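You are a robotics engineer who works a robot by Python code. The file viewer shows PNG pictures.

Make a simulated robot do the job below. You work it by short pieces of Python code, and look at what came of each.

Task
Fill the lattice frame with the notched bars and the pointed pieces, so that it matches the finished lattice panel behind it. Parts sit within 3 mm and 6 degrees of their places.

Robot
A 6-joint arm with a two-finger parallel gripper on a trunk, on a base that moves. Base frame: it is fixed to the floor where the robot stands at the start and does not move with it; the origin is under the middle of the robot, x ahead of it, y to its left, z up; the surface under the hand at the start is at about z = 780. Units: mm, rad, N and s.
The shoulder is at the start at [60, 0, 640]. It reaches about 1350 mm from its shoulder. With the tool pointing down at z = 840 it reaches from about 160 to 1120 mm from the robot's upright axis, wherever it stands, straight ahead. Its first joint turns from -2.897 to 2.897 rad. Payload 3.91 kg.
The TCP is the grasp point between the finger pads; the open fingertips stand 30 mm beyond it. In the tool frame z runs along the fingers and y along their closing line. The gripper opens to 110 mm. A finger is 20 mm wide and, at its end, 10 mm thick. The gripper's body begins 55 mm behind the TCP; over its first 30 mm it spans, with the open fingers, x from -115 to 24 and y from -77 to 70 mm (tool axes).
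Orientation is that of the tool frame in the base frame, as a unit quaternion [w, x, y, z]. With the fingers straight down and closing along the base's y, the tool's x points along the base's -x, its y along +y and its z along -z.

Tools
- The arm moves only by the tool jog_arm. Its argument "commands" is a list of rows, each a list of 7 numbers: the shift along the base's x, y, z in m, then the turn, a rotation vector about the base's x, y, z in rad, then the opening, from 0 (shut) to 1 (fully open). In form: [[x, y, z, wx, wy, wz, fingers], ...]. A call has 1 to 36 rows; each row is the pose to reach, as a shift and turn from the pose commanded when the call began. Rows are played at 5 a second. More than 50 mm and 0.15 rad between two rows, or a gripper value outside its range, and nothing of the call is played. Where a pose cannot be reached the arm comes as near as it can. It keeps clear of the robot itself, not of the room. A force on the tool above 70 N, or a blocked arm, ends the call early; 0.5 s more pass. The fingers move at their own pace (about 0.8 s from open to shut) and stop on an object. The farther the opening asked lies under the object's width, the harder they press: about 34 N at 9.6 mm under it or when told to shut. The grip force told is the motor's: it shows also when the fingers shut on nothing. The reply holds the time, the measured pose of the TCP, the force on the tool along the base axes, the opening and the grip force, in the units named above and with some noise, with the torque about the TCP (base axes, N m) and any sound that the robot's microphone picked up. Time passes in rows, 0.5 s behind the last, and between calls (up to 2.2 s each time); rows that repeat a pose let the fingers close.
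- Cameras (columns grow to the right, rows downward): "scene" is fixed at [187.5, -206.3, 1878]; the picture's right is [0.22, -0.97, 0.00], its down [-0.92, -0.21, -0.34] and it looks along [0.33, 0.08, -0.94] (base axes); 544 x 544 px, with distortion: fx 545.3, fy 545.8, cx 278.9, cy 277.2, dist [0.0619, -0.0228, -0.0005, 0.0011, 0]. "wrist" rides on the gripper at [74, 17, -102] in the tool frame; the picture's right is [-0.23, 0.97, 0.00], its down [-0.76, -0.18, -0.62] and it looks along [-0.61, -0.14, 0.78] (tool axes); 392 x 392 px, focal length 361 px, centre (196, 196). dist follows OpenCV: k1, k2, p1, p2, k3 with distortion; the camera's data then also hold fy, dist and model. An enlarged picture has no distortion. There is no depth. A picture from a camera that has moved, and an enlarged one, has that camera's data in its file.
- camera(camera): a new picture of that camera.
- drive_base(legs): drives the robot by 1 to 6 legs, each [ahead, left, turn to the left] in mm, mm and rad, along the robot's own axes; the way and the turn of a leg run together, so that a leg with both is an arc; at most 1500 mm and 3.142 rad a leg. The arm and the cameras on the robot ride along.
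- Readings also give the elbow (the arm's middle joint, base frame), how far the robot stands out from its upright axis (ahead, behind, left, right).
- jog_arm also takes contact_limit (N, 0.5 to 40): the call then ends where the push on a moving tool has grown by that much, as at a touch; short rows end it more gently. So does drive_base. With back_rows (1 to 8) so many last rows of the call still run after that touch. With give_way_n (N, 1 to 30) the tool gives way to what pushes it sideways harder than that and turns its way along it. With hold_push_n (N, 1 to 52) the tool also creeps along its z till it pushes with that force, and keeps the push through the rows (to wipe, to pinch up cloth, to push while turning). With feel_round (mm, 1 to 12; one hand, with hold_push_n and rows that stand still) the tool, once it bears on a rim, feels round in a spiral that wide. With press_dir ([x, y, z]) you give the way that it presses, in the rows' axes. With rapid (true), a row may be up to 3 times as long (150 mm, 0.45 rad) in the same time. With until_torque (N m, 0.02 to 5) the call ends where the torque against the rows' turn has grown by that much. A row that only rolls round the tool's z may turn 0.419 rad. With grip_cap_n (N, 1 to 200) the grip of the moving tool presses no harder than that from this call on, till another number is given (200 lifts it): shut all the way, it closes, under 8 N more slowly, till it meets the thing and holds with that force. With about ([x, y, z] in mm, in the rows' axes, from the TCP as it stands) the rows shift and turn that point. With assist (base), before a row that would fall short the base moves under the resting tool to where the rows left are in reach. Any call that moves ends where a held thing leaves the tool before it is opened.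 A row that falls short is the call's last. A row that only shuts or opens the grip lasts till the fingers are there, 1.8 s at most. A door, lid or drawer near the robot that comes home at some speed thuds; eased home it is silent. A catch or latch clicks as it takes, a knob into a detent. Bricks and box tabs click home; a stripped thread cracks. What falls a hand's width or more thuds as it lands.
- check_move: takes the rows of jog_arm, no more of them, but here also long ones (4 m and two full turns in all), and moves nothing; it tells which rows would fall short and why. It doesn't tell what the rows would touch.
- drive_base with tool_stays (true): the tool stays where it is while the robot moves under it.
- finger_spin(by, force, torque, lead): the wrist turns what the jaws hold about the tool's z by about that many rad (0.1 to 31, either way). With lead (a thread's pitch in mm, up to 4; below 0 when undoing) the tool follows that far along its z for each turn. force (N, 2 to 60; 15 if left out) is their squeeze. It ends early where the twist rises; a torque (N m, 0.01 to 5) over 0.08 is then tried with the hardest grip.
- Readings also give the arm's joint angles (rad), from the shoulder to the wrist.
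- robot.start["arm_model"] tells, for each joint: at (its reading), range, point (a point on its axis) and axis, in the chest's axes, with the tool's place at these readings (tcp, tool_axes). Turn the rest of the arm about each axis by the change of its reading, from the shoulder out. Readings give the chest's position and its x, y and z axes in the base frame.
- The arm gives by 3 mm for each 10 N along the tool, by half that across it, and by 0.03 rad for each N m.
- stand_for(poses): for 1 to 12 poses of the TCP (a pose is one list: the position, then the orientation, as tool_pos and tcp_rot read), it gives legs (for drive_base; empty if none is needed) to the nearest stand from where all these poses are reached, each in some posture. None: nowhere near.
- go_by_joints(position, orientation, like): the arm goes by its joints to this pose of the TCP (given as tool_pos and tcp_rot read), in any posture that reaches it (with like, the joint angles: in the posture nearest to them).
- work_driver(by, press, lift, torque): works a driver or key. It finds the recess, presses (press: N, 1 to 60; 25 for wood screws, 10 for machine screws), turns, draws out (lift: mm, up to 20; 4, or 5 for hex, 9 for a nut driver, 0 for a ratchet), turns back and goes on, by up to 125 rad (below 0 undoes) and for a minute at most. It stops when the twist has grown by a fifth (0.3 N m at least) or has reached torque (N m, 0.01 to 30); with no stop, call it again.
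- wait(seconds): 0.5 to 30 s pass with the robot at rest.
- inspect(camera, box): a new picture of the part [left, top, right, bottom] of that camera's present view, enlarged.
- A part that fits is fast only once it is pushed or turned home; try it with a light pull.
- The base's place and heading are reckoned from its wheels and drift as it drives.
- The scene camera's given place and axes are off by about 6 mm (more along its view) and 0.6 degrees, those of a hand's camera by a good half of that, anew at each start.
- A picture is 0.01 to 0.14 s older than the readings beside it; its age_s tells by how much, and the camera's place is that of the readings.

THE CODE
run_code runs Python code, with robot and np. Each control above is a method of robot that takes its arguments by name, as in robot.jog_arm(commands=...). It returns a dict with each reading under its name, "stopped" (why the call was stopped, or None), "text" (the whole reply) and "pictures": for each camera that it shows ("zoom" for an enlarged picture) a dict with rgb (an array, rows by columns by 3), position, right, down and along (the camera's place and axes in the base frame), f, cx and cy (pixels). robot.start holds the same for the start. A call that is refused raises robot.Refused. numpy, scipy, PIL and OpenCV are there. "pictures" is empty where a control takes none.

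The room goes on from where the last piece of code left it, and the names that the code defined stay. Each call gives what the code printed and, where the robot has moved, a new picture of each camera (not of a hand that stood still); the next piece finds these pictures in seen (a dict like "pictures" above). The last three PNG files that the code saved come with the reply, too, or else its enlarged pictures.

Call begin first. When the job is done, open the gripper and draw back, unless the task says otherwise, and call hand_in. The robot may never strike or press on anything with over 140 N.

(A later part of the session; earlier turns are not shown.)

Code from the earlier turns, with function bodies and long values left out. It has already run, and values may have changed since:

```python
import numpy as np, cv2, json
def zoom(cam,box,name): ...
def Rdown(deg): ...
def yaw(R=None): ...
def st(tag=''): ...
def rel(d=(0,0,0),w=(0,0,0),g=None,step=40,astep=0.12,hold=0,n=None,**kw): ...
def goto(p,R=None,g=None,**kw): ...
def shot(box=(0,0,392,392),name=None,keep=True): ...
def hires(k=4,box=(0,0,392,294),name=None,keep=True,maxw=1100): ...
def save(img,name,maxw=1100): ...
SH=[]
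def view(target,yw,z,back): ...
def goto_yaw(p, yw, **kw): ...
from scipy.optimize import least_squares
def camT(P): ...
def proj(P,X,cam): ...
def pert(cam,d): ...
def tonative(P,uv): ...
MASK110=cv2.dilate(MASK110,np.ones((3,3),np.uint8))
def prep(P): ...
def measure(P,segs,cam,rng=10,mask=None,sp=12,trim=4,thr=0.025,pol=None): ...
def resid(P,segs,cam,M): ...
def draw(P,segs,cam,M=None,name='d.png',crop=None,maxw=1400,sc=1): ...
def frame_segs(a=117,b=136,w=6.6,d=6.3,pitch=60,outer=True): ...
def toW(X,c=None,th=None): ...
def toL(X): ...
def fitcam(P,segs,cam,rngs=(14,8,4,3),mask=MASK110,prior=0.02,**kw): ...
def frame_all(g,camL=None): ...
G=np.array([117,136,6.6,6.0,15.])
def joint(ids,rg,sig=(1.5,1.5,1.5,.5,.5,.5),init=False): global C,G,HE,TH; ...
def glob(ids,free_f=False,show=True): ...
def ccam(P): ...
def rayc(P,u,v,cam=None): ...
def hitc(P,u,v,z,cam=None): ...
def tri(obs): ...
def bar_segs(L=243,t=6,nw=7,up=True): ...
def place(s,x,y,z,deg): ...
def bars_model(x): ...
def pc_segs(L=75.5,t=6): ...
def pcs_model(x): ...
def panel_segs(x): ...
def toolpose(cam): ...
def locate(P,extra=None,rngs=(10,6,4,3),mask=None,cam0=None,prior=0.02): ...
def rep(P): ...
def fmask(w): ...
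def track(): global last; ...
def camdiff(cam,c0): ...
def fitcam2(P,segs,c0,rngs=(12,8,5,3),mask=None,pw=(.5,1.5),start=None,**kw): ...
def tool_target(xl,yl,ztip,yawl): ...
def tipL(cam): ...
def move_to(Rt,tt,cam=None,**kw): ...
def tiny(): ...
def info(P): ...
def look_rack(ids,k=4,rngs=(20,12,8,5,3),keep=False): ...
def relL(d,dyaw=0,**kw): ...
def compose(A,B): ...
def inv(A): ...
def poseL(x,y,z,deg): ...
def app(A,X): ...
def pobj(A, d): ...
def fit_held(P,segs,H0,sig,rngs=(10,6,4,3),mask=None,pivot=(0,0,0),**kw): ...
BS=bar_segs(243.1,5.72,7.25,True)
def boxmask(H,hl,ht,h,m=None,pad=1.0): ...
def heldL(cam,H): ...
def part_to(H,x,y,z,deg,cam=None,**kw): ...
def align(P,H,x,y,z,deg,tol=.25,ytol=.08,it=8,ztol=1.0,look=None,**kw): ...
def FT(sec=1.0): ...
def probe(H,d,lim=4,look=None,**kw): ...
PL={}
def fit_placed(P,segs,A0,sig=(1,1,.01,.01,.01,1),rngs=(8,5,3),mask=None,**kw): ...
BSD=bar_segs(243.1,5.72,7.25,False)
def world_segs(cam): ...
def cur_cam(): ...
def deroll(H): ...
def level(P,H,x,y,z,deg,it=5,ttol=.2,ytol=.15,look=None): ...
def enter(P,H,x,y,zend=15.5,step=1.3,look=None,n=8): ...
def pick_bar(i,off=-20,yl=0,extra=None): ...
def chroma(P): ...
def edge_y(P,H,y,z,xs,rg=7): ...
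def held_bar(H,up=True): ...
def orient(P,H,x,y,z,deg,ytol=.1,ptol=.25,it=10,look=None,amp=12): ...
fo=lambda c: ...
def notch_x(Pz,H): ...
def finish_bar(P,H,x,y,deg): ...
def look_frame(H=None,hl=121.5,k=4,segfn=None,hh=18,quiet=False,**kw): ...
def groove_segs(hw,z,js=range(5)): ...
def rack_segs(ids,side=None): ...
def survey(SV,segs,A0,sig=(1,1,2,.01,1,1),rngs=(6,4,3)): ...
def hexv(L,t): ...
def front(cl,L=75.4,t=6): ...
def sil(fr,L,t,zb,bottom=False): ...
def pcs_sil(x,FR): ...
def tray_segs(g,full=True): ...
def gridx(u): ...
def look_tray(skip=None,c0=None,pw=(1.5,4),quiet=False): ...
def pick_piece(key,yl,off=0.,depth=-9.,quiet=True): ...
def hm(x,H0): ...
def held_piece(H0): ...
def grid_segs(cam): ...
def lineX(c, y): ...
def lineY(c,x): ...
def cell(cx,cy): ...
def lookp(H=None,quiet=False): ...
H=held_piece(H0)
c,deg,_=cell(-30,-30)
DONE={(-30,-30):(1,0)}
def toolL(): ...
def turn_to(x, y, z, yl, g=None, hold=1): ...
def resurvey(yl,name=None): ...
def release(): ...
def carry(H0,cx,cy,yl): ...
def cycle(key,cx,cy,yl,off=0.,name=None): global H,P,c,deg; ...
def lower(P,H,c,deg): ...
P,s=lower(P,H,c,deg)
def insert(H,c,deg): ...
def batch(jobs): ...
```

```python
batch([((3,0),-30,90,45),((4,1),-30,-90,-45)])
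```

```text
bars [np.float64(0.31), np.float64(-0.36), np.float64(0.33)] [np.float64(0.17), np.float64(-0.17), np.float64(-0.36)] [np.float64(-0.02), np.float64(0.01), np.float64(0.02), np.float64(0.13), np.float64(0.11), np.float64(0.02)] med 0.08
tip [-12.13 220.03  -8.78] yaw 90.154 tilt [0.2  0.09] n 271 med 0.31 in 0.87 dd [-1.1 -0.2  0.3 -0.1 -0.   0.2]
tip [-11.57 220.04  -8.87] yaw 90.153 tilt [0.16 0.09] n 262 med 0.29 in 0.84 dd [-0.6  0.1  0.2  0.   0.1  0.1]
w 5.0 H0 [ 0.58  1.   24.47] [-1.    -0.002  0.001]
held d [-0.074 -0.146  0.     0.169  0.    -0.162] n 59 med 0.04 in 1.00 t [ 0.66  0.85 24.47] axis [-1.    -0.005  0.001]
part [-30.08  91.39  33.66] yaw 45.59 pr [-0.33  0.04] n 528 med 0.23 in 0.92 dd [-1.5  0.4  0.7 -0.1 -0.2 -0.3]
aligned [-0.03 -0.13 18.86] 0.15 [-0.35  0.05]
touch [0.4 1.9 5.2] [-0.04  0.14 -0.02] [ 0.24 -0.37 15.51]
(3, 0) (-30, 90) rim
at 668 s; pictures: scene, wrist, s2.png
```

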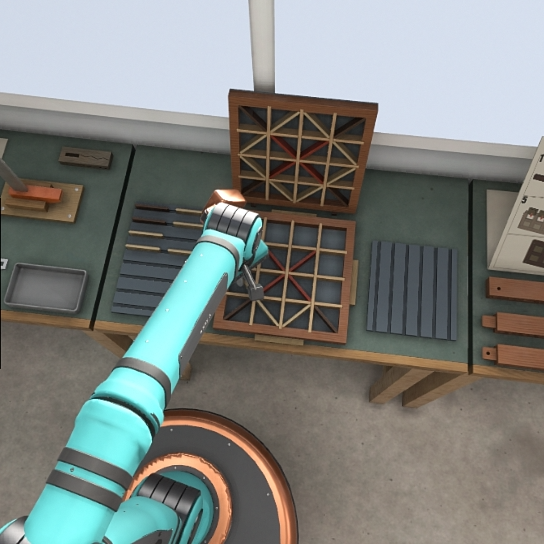

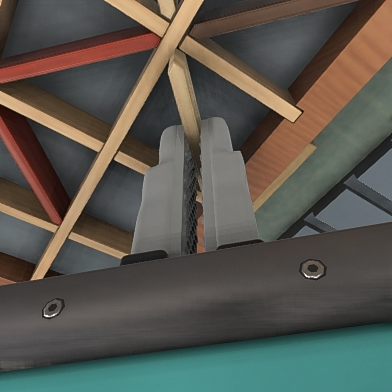

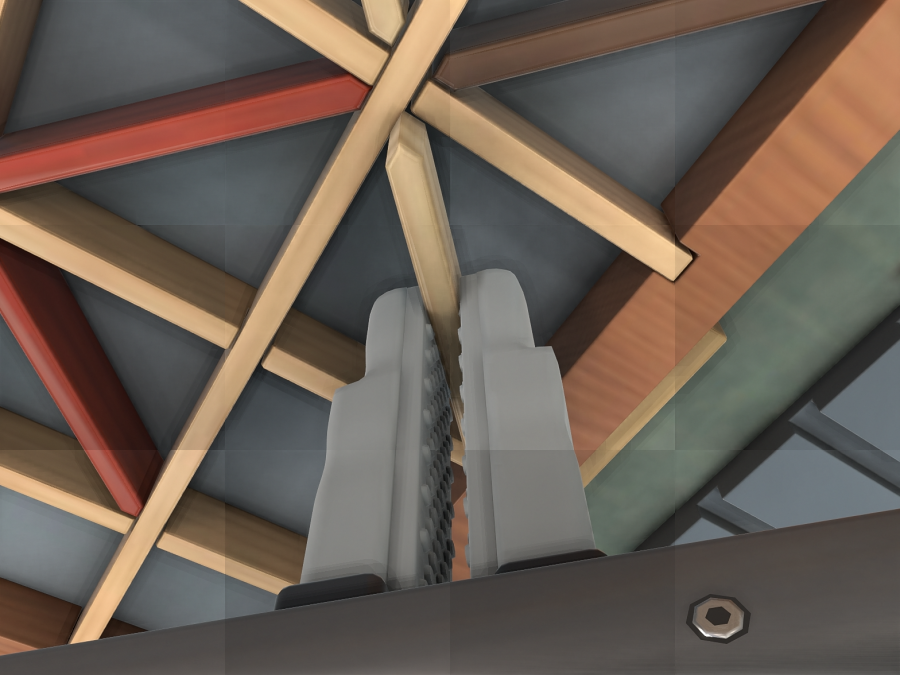

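```python
def stepp(d):
    global P
    relL(d,hold=2); F,T=FT(.8); P=lookp(H,quiet=True); print(np.round(d,2),'->',(P['hp']-np.r_[c,0]).round(2),'yaw %.2f'%((P['hy']-deg+180)%360-180),'F',F.round(1),'T',T.round(2)); return F,T
F,T=stepp((0,.7,.6))
H=held_piece(H); tiny()
```

```text
[0.  0.7 0.6] -> [-0.11  0.13 14.53] yaw 0.16 F [ 0.1  0.1 -0.3] T [ 0.    0.03 -0.02]
held d [-0.053  0.005 -0.    -0.107  0.    -0.051] n 59 med 0.05 in 0.92 t [ 0.71  0.86 24.47] axis [-1.    -0.005  0.001]
at 670 s; pictures: scene, wrist, t.png
```

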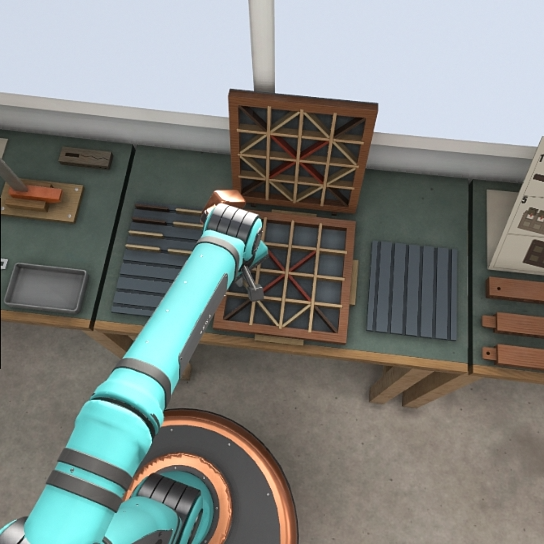

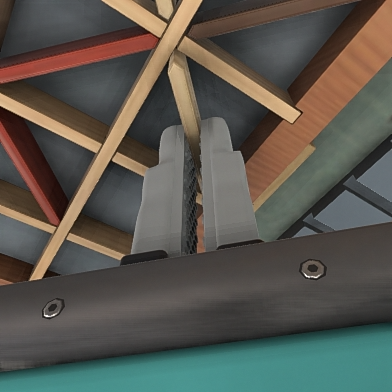

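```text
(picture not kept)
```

```python
def insert(H,c,deg):
    lq=lambda H:lookp(H,quiet=True)
    P=lookp(H); assert np.mean(abs(P['res'])<.8)>.6 and abs(P['dd']).max()<5
    P,ok=orient(P,H,c[0],c[1],29,deg,ytol=.35,ptol=.45,look=lq,amp=3)
    if not ok: return P,'orient'
    P,ok=align(P,H,c[0],c[1],19.3,deg,tol=.42,ytol=.7,look=lq,ztol=1.1)
    print('aligned',(P['hp']-np.r_[c,0]).round(2),round((P['hy']-deg+180)%360-180,2),P['ht'].round(2))
    touch=False; nt=0
    for i in range(14):
        e=c-P['hp'][:2]
        if touch:
            v=e+F[:2]*.15; v=v/max(np.linalg.norm(v),1e-6)*np.clip(np.linalg.norm(v),.5,.9); relL((*v,.6 if F[2]>3.5 else 0),hold=2)
        else: relL((*(e*.4),-1.3),hold=1)
        F,T=FT(.6); P=lq(H); touch=F[2]>2 or np.hypot(*T[:2])>.16
        if touch:
            nt+=1; print('touch',F.round(1),T.round(2),(P['hp']-np.r_[c,0]).round(2))
            if nt>3: return P,'rim'
        elif P['hp'][2]<14.0: return lower(P,H,c,deg)
    return P,'rim'
P,s=lower(P,H,c,deg); print(s)
if s=='ok':
    DONE[(-30,90)]=(3,0); release(); batch([((4,1),-30,-90,-45)])
```

```text
z [ 0.81  0.3  -1.63] F [0.  0.3 1.1] stop True
seated 0.18 in 0.76
ok
bars [np.float64(-0.01), np.float64(-0.12), np.float64(0.35)] [np.float64(-0.41), np.float64(-0.22), np.float64(-0.39)] [np.float64(0.16), np.float64(-0.14), np.float64(0.0), np.float64(0.01), np.float64(0.11), np.float64(0.02)] med 0.12
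tip [ 19.87 310.92  -8.95] yaw -89.693 tilt [ 0.22 -0.22] n 275 med 0.35 in 0.93 dd [ 0.2  0.8 -0.4 -0.3 -0.3  0. ]
tip [ 19.7  311.16  -9.11] yaw -89.686 tilt [ 0.2  -0.24] n 265 med 0.25 in 0.91 dd [-0.2 -0.3 -0.  -0.1 -0.  -0. ]
w 4.9 H0 [-0.32  1.24 24.24] [-1.    -0.005  0.004]
held d [-0.252 -0.371 -0.    -0.104 -0.    -0.026] n 57 med 0.04 in 1.00 t [-0.07  0.87 24.24] axis [-1.    -0.005  0.004]
part [-31.64 -90.07  33.25] yaw -45.22 pr [-0.34  0.18] n 525 med 0.16 in 0.95 dd [-1.5  1.1  0.7  0.3  0.4 -0.3]
aligned [ 0.03 -0.2  18.9 ] -0.06 [-0.38  0.18]
touch [ 0.8 -0.5  3. ] [-0.08 -0.09  0.01] [-0.3  -1.   17.56]
touch [-1.7  2.   2.7] [-0.01  0.   -0.01] [ 0.69  0.06 16.89]
  z [ 0.23 -0.16 -1.19] F [0.3 0.2 1. ] stop True
seated 0.09 in 0.73
(4, 1) (-30, -90) ok
bars [np.float64(-0.23), np.float64(-0.0), np.float64(0.33)] [np.float64(-0.37), np.float64(-0.17), np.float64(-0.15)] [np.float64(-0.04), np.float64(0.03), np.float64(0.02), np.float64(0.01), np.float64(0.11), np.float64(-0.1)] med 0.07
at 719 s; pictures: scene, wrist, s2.png
```

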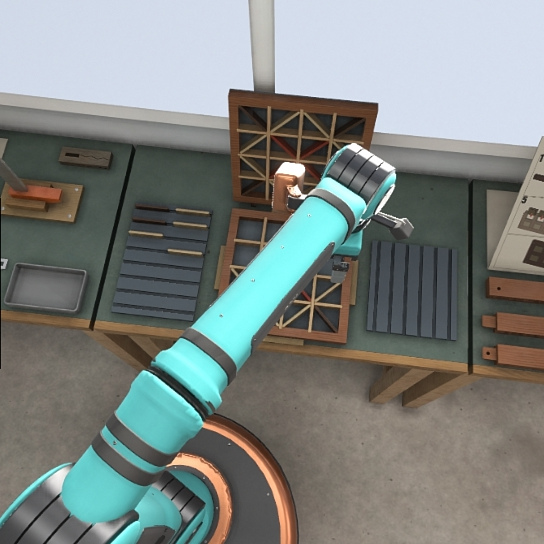

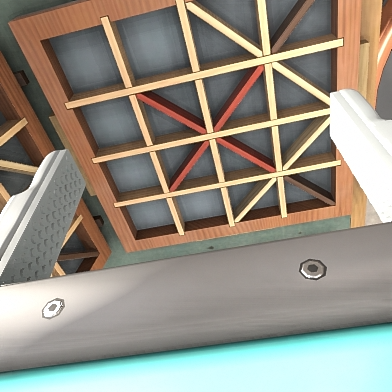

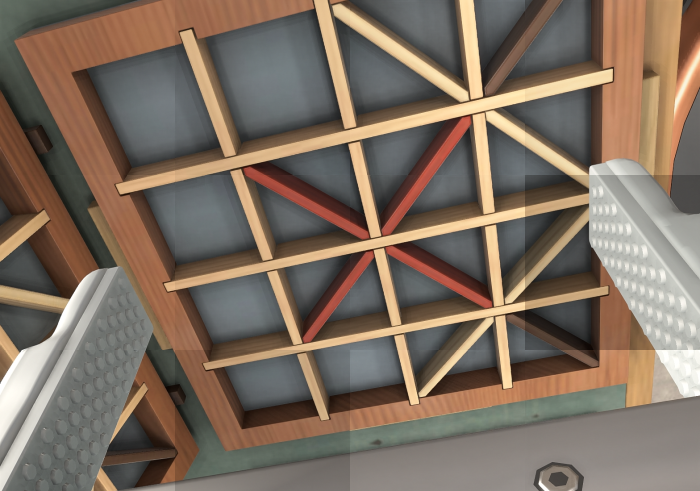

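```python
batch([((4,0),30,90,135),((5,1),30,-90,-135)])
```

```text
bars [np.float64(-0.23), np.float64(-0.01), np.float64(0.33)] [np.float64(-0.37), np.float64(-0.17), np.float64(-0.14)] [np.float64(-0.05), np.float64(0.03), np.float64(0.01), np.float64(0.02), np.float64(0.11), np.float64(-0.1)] med 0.08
tip [ 20.04 220.45  -8.74] yaw 90.427 tilt [-0.14 -0.02] n 285 med 0.24 in 0.89 dd [-0.8 -0.7  1.6 -0.1  0.1  0. ]
tip [ 19.84 220.42  -8.81] yaw 90.425 tilt [-0.2  -0.03] n 272 med 0.28 in 0.89 dd [ 0.  -0.   0.   0.1  0.2  0.1]
w 5.1 H0 [ 0.94  0.46 24.53] [-1.    -0.006 -0.   ]
held d [-0.039  0.382  0.     0.272  0.     0.049] n 60 med 0.03 in 1.00 t [ 0.98  0.85 24.53] axis [-1.    -0.006 -0.   ]
part [30.65 90.03 32.46] yaw 135.06 pr [-0.01 -0.07] n 514 med 0.19 in 0.92 dd [-0.7  1.   0.2 -0.2 -0.1 -0.5]
aligned [-0.28 -0.3  19.18] 0.11 [-0.03 -0.06]
  z [-0.25  0.15 -0.72] F [0.1 0.7 5.3] stop False
seated 0.05 in 0.83
(4, 0) (30, 90) ok
bars [np.float64(-0.22), np.float64(-0.22), np.float64(0.35)] [np.float64(-0.39), np.float64(-0.21), np.float64(-0.17)] [np.float64(-0.01), np.float64(0.12), np.float64(0.01), np.float64(0.01), np.float64(0.11), np.float64(-0.1)] med 0.12
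tip [ 52.27 311.22  -8.34] yaw -89.742 tilt [0.05 0.09] n 299 med 0.27 in 0.91 dd [ 0.5  1.3  1.  -0.3  0.2  0. ]
tip [ 51.93 311.67  -8.53] yaw -89.765 tilt [ 0.03 -0.04] n 282 med 0.47 in 0.73 dd [-0.4 -0.7 -0.1 -0.5 -0.1  0. ]
w 4.9 H0 [-0.77  1.   24.82] [-1.    -0.003  0.001]
held d [-0.352 -0.152  0.    -0.019 -0.    -0.092] n 54 med 0.05 in 1.00 t [-0.41  0.85 24.82] axis [-1.    -0.005  0.001]
part [ 28.64 -90.88  32.1 ] yaw -135.09 pr [ 0.14 -0.08] n 528 med 0.24 in 0.93 dd [-0.2 -0.2  1.   0.  -0.3 -0.5]
aligned [ 0.37 -0.42 19.47] 0.16 [ 0.11 -0.07]
  z [ 0.23 -0.14 -0.77] F [-1.9  1.6  5.5] stop False
seated 0.17 in 0.83
(5, 1) (30, -90) ok
bars [np.float64(-0.23), np.float64(-0.26), np.float64(0.41)] [np.float64(-0.37), np.float64(-0.17), np.float64(-0.15)] [np.float64(-0.04), np.float64(0.03), np.float64(-0.0), np.float64(0.01), np.float64(0.11), np.float64(-0.1)] med 0.07
at 798 s; pictures: scene, wrist, s2.png
```

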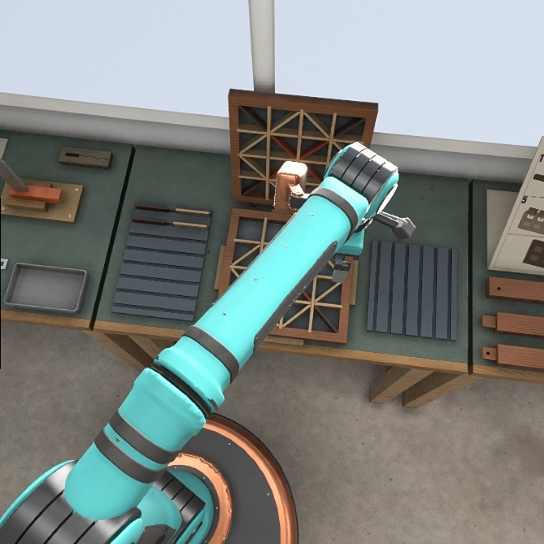

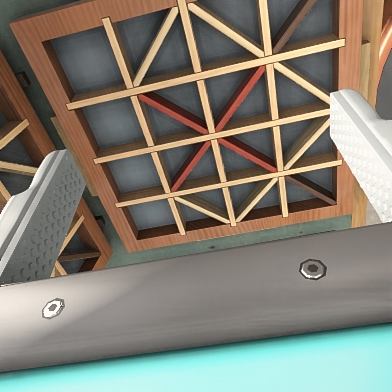

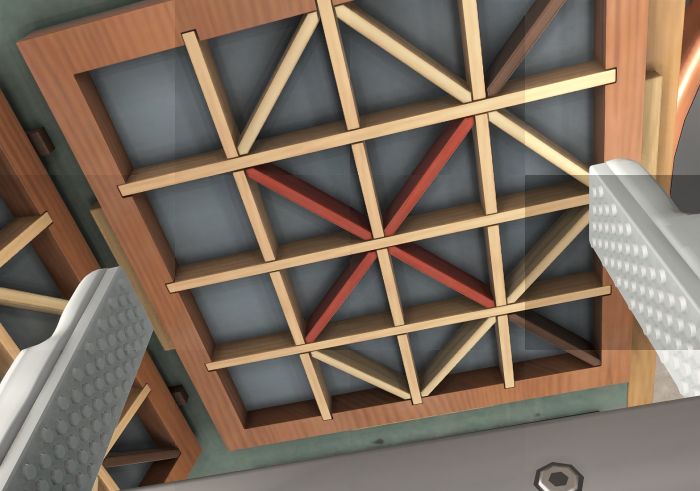

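```python
xr=np.array([156,-7,75,-1.]); VV=[SH[6],SH[7],SH[3],SH[5]]
for rg in (12,7,4):
    Ms=[measure(V,panel_segs(xr),V['cam'],rg,MASK110) for V in VV]
    s=least_squares(lambda x:np.concatenate([resid(V,panel_segs(x),V['cam'],M) for V,M in zip(VV,Ms) if len(M)]),xr,loss='cauchy',f_scale=1); xr=s.x
print(xr,[len(M) for M in Ms],np.median(abs(s.fun)))
print('panel x at heights 75,120,135:',[round(xr[0]+(h-xr[1])/np.tan(np.radians(xr[2])),1) for h in(75,120,135)])
if xr[0]+(135-xr[1])/np.tan(np.radians(xr[2]))>189: batch([((6,0),90,30,135)])
```

```text
[156.118  -7.63   74.006   1.817] [152, 115, 38, 69] 0.14716093027458044
panel x at heights 75,120,135: [np.float64(179.8), np.float64(192.7), np.float64(197.0)]
bars [np.float64(-0.22), np.float64(-0.26), np.float64(0.41)] [np.float64(-0.37), np.float64(-0.17), np.float64(-0.14)] [np.float64(-0.04), np.float64(0.03), np.float64(-0.0), np.float64(0.01), np.float64(0.11), np.float64(-0.1)] med 0.08
tip [ 83.86 220.53  -8.76] yaw 90.346 tilt [0.06 0.18] n 225 med 0.29 in 0.83 dd [-1.  -0.2 -0.3 -0.  -0.2  0.1]
tip [ 83.71 220.55  -8.95] yaw 90.334 tilt [0.04 0.17] n 218 med 0.24 in 0.84 dd [ 0.1 -0.1  0.1  0.   0.   0.1]
w 4.5 H0 [ 0.99  0.29 24.4 ] [-1.    -0.005  0.003]
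held d [ 0.041  0.564  0.     0.063  0.    -0.008] n 61 med 0.03 in 1.00 t [ 0.95  0.86 24.4 ] axis [-1.    -0.005  0.003]
part [92.03 29.28 31.28] yaw 135.44 pr [0.05 0.07] n 499 med 0.22 in 0.85 dd [-0.4 -0.6 -0.9 -0.6  0.2 -0.3]
aligned [ 0.3   0.31 19.46] -0.09 [0.15 0.09]
  z [-0.04 -0.09 -1.16] F [-0.7 -0.2  0.8] stop True
seated -0.05 in 0.74
(6, 0) (90, 30) ok
bars [np.float64(-0.24), np.float64(-0.26), np.float64(0.14)] [np.float64(-0.08), np.float64(-0.26), np.float64(-0.14)] [np.float64(-0.04), np.float64(0.03), np.float64(0.13), np.float64(0.16), np.float64(-0.03), np.float64(-0.1)] med 0.08
at 834 s; pictures: scene, wrist, s2.png
```

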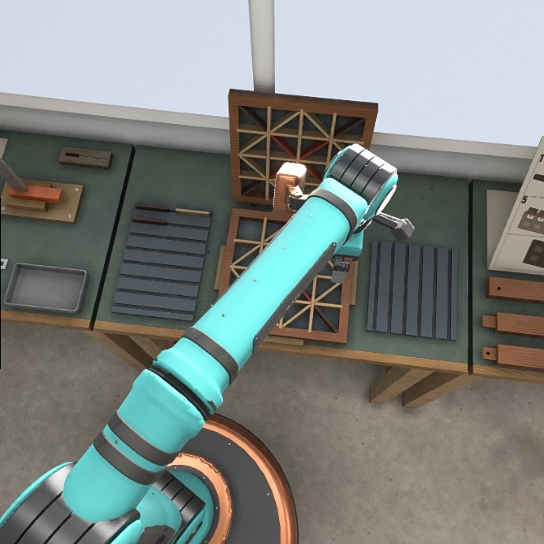

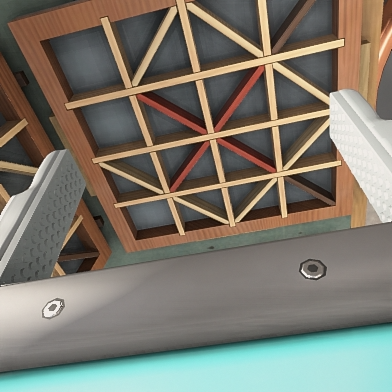

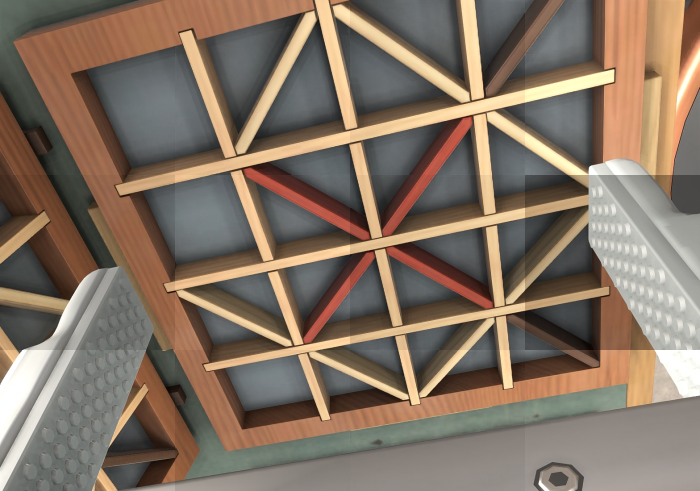

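```python
batch([((7,0),90,-30,-135,4.)])
```

```text
bars [np.float64(-0.23), np.float64(-0.33), np.float64(0.16)] [np.float64(-0.11), np.float64(-0.31), np.float64(-0.16)] [np.float64(-0.01), np.float64(0.05), np.float64(0.12), np.float64(0.15), np.float64(-0.04), np.float64(-0.1)] med 0.13
tip [115.77 216.56  -9.29] yaw -89.382 tilt [0.22 0.27] n 187 med 0.23 in 0.89 dd [-1.4  0.9  0.8 -0.2 -0.2 -0.3]
tip [115.61 216.61  -9.59] yaw -89.396 tilt [0.19 0.25] n 165 med 0.32 in 0.98 dd [-0.1 -0.3  0.2 -0.1 -0.1 -0. ]
w 4.6 H0 [ 4.39  1.47 23.77] [-1.    -0.01  -0.004]
held d [-0.103 -0.522 -0.    -0.193  0.     0.222] n 73 med 0.04 in 1.00 t [ 4.5   0.95 23.78] axis [-1.    -0.006 -0.004]
part [ 91.77 -30.88  33.34] yaw -135.01 pr [-0.24 -0.38] n 574 med 0.14 in 0.97 dd [-0.4 -0.3 -0.7 -0.3  0.2 -0.1]
aligned [-0.06 -0.18 19.24] -0.03 [-0.22 -0.39]
  z [-0.63  0.17 -0.46] F [ 1.  -0.6  1.7] stop True
seated -0.01 in 0.85
(7, 0) (90, -30) ok
bars [np.float64(-0.25), np.float64(-0.27), np.float64(-0.14)] [np.float64(-0.08), np.float64(-0.19), np.float64(-0.38)] [np.float64(-0.04), np.float64(0.03), np.float64(-0.1), np.float64(0.16), np.float64(0.03), np.float64(0.01)] med 0.09
at 882 s; pictures: scene, wrist, s2.png
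```

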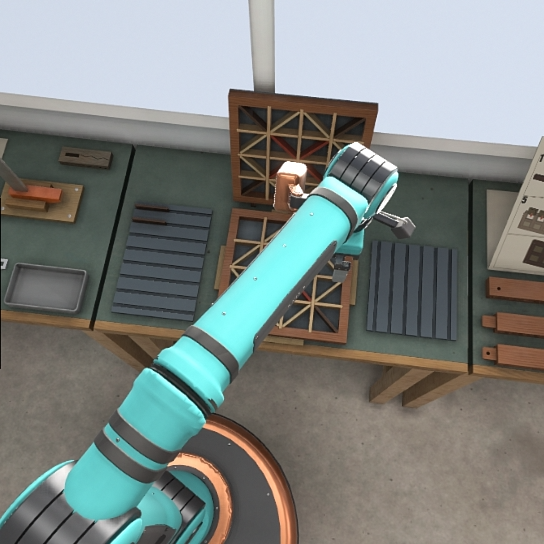

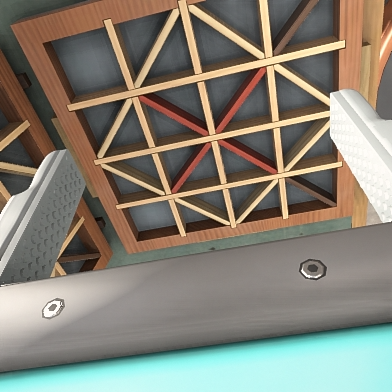

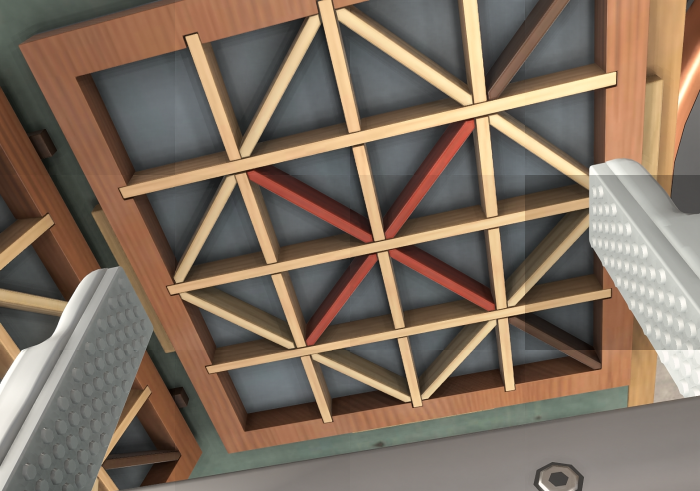

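```python
batch([((6,1),90,-90,135),((7,1),90,90,-135,4.)])
```

```text
bars [np.float64(-0.24), np.float64(-0.26), np.float64(-0.13)] [np.float64(-0.08), np.float64(-0.19), np.float64(-0.38)] [np.float64(-0.04), np.float64(0.03), np.float64(-0.1), np.float64(0.16), np.float64(0.03), np.float64(0.01)] med 0.08
tip [ 83.99 310.72  -9.24] yaw 90.433 tilt [-0.19  0.31] n 237 med 0.38 in 0.73 dd [-0.   0.6  0.3  0.3  0.2 -0.4]
tip [ 83.94 310.11  -8.55] yaw 90.442 tilt [-0.19  0.29] n 215 med 0.35 in 0.82 dd [-0.1  0.  -0.9  0.1  0.  -0. ]
w 4.7 H0 [ 0.53  0.64 24.8 ] [-1.    -0.007  0.005]
held d [-0.318  0.147  0.     0.017  0.     0.075] n 59 med 0.04 in 1.00 t [ 0.84  0.79 24.79] axis [-1.    -0.005  0.005]
part [ 90.24 -90.77  32.45] yaw 135.27 pr [-0.05  0.08] n 466 med 0.21 in 0.83 dd [-0.5 -1.1  0.8 -0.5  0.1 -0.4]
aligned [ 0.06 -0.24 19.03] -0.06 [-0.03  0.08]
  z [-0.18  0.22 -1.36] F [ 0.9 -0.2  1.5] stop True
seated -0.07 in 0.84
(6, 1) (90, -90) ok
bars [np.float64(-0.23), np.float64(-0.32), np.float64(-0.3)] [np.float64(-0.11), np.float64(-0.24), np.float64(-0.37)] [np.float64(-0.01), np.float64(0.05), np.float64(-0.02), np.float64(0.15), np.float64(0.02), np.float64(0.03)] med 0.13
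tip [116.44 306.98  -8.17] yaw -89.423 tilt [-0.09 -0.12] n 193 med 0.41 in 0.88 dd [ 0.1  1.2  1.2 -0.1 -0.1 -0.2]
tip [116.28 307.28  -7.46] yaw -89.439 tilt [-0.13 -0.13] n 170 med 0.35 in 0.94 dd [-0.1  0.2 -0.7 -0.  -0.1 -0. ]
w 5.1 H0 [ 3.67  0.66 25.88] [-1.    -0.009  0.002]
held d [-0.069  0.176 -0.    -0.009 -0.     0.156] n 68 med 0.06 in 1.00 t [ 3.74  0.83 25.88] axis [-1.    -0.006  0.002]
part [89.32 90.33 32.28] yaw -135.14 pr [ 0.28 -0.1 ] n 494 med 0.19 in 0.84 dd [-0.1  0.3 -0.  -0.6 -0.2 -0.3]
aligned [-0.23  0.23 20.01] 0.03 [ 0.33 -0.12]
  z [ 0.23 -0.34 -1.19] F [0.2 0.6 5.3] stop False
seated 0.06 in 0.80
(7, 1) (90, 90) ok
bars [np.float64(-0.23), np.float64(-0.25), np.float64(-0.32)] [np.float64(-0.39), np.float64(-0.19), np.float64(-0.34)] [np.float64(-0.05), np.float64(0.03), np.float64(-0.0), np.float64(0.01), np.float64(0.02), np.float64(0.02)] med 0.10
at 966 s; pictures: scene, wrist, s2.png
```

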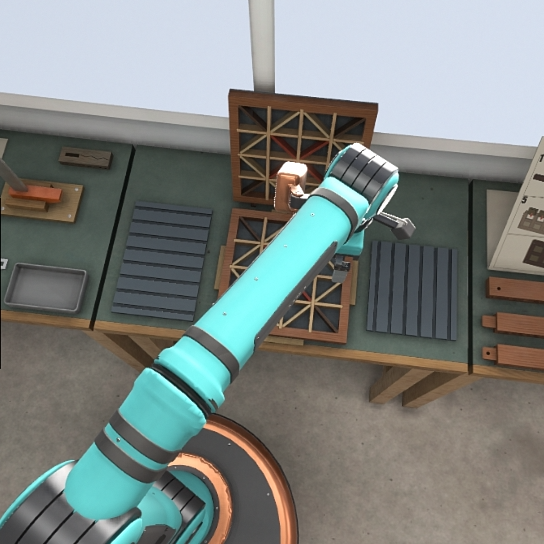

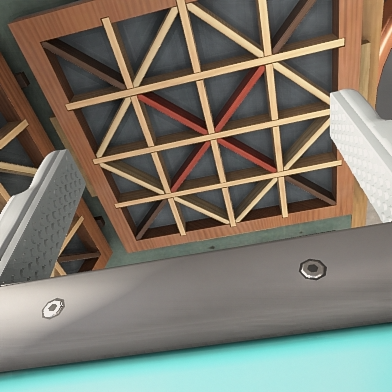

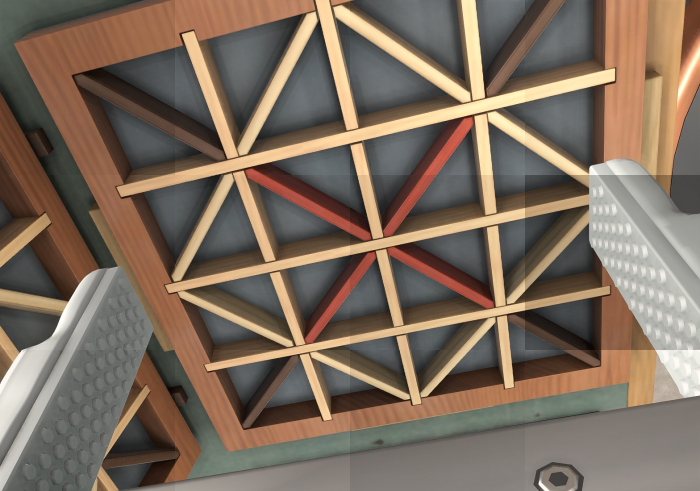

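```python
fo2=lambda c:toW(frame_segs(*G[:4])[[n for n in range(56) if n%14 in(0,1,2,3,13)]])
SV=[]
for (x,y,z,yl) in((-5,-115,190,90),(-110,10,190,0),(5,115,190,-90),(85,0,200,-172)):
    turn_to(x,y,z,yl,g=1,hold=2); SV.append(look_frame(segfn=fo2,quiet=True))
for i in range(6):
    p=PL[i].copy(); p[2]=0; o=survey(SV,BS if i<3 else BSD,poseL(*p)); print('bar',i,o[0].round(2),'pitch %.2f'%o[1],o[2],'%.2f'%o[3])
for cx in(90,30,-30,-90):
    for cy in(90,30,-30,-90):
        dg=45*np.sign(cx*cy)*(1 if abs(cx)==abs(cy) else -1)
        o=survey(SV,pc_segs(74.8,5.5),poseL(cx,cy,-.4,dg),sig=(1,1,2,.01,2,2),rngs=(7,5,3))
        V=SV[1]; uv=proj(V,toW([cx,cy,0]),V['cam']).astype(int); col=V['rgb'][uv[1]-2:uv[1]+3,uv[0]-2:uv[0]+3].reshape(-1,3).mean(0).round()
        print((cx,cy),DONE[(cx,cy)],(o[0]-[cx,cy,0,dg]).round(2),'pitch %.2f'%o[1],o[2],'%.2f'%o[3],col)
save(SV[1]['rgb'],'f1.png',1000)
turn_to(-60,200,230,-60,g=1); r=goto([500,340,1060],Rdown(0),g=1,hold=2); st()
zz=zoom('scene',[170,80,440,350],'f2.png')
zz=zoom('scene',[205,195,365,355],'f3.png')
```

```text
bar 0 [-60.22  -0.04   0.14  89.98] pitch 0.01 481 0.12
bar 1 [-0.3   0.15  0.06 90.05] pitch 0.04 408 0.17
bar 2 [59.75  0.03 -0.2  90.01] pitch 0.04 417 0.13
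bar 3 [-0.04 59.65  0.06  0.02] pitch 0.02 549 0.14
bar 4 [ 0.04 -0.2   0.04  0.03] pitch -0.00 534 0.14
bar 5 [ -0.01 -60.36   0.02   0.03] pitch -0.01 543 0.12
(90, 90) (7, 1) [-0.65 -1.17  0.2  -0.07] pitch 0.07 128 0.16 [105.  80.  67.]
(90, 30) (6, 0) [ 0.17 -0.28 -0.06 -0.16] pitch -0.07 126 0.28 [221. 192. 149.]
(90, -30) (7, 0) [-0.52  0.26  0.05  0.1 ] pitch 0.06 134 0.28 [218. 189. 146.]
(90, -90) (6, 1) [-1.02  0.56  0.13  0.3 ] pitch -0.00 121 0.19 [99. 76. 63.]
(30, 90) (4, 0) [-0.59 -0.15 -0.06  0.14] pitch -0.00 140 0.19 [232. 204. 159.]
(30, 30) (0, 1) [-0.87 -0.53  0.08 -0.34] pitch 0.07 136 0.19 [171.  82.  69.]
(30, -30) (2, 1) [-0.9   0.61  0.04  0.25] pitch 0.07 127 0.10 [160.  76.  65.]
(30, -90) (5, 1) [0.2  0.09 0.   0.17] pitch 0.09 140 0.26 [210. 187. 147.]
(-30, 90) (3, 0) [-0.03 -0.3  -0.12  0.49] pitch 0.02 135 0.16 [254. 227. 178.]
(-30, 30) (1, 1) [ 0.2  -0.34 -0.   -0.07] pitch -0.06 143 0.12 [176.  79.  66.]
(-30, -30) (1, 0) [0.25 0.31 0.03 0.1 ] pitch 0.04 145 0.20 [166.  75.  63.]
(-30, -90) (4, 1) [-0.64  0.38 -0.1  -0.08] pitch 0.11 136 0.15 [219. 194. 151.]
(-90, 90) (5, 0) [ 0.28 -0.12  0.07  0.52] pitch -0.17 126 0.15 [117.  91.  75.]
(-90, 30) (2, 0) [ 0.6   0.13 -0.07  0.07] pitch 0.01 135 0.11 [246. 223. 176.]
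(-90, -30) (0, 0) [ 0.05 -0.18 -0.06  0.35] pitch -0.11 129 0.20 [255. 247. 194.]
(-90, -90) (3, 1) [-0.08  0.19  0.04  0.24] pitch 0.09 132 0.18 [130. 101.  82.]
 t 983.3 p [ 499.   338.8 1060. ] yaw 0.23 tilt [-0.115  0.114] F [-0.3, 0.2, 0.0] T [0.0, -0.04, -0.01] w 110.2 gf 0.0 stop None
at 983 s; pictures: scene, wrist, f1.png, f2.png, f3.png
```

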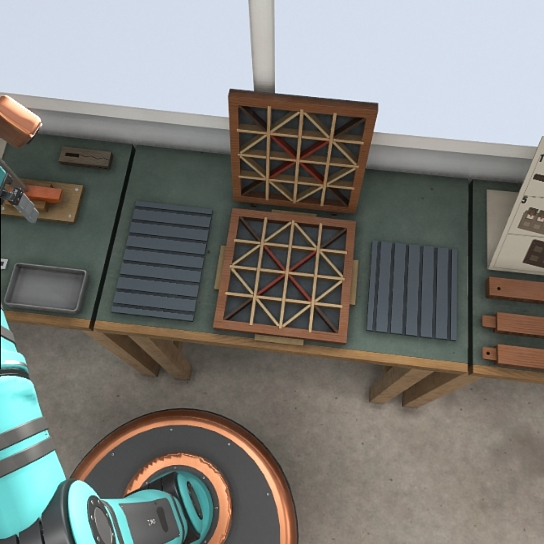

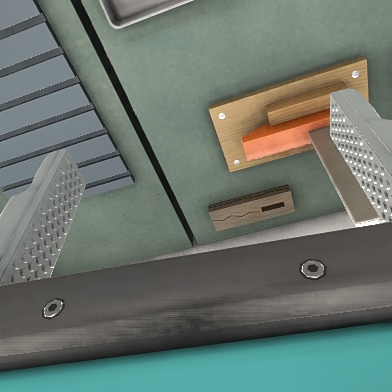

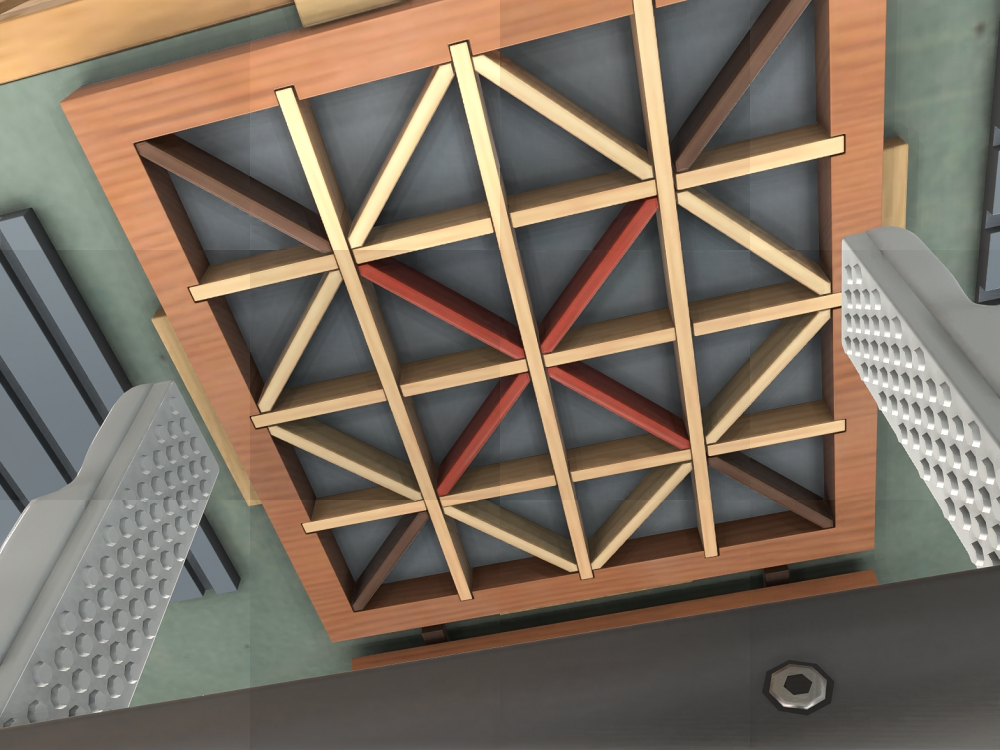

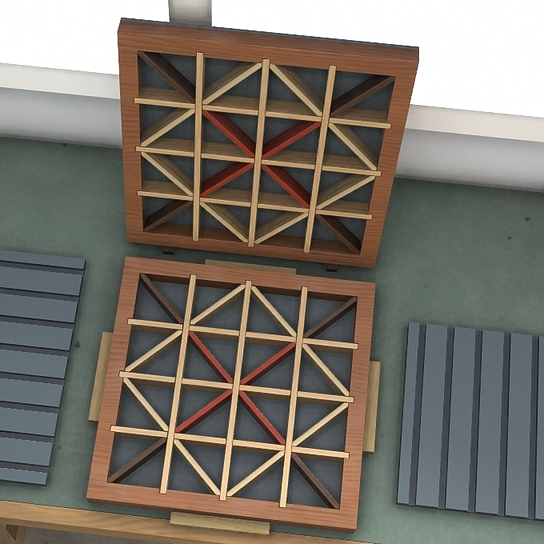

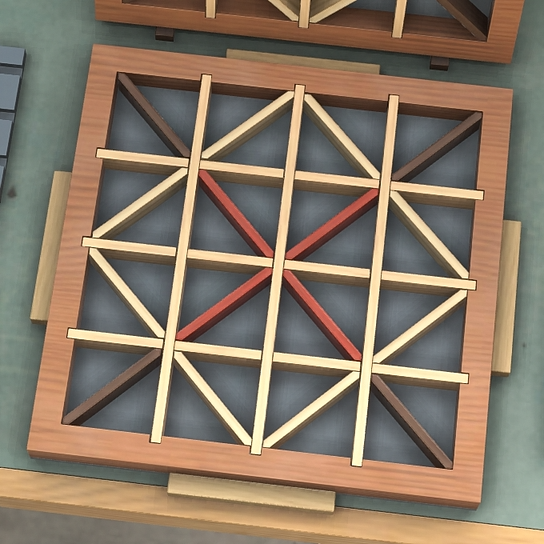

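Request:
hand_in()

```text
Handed in.
```

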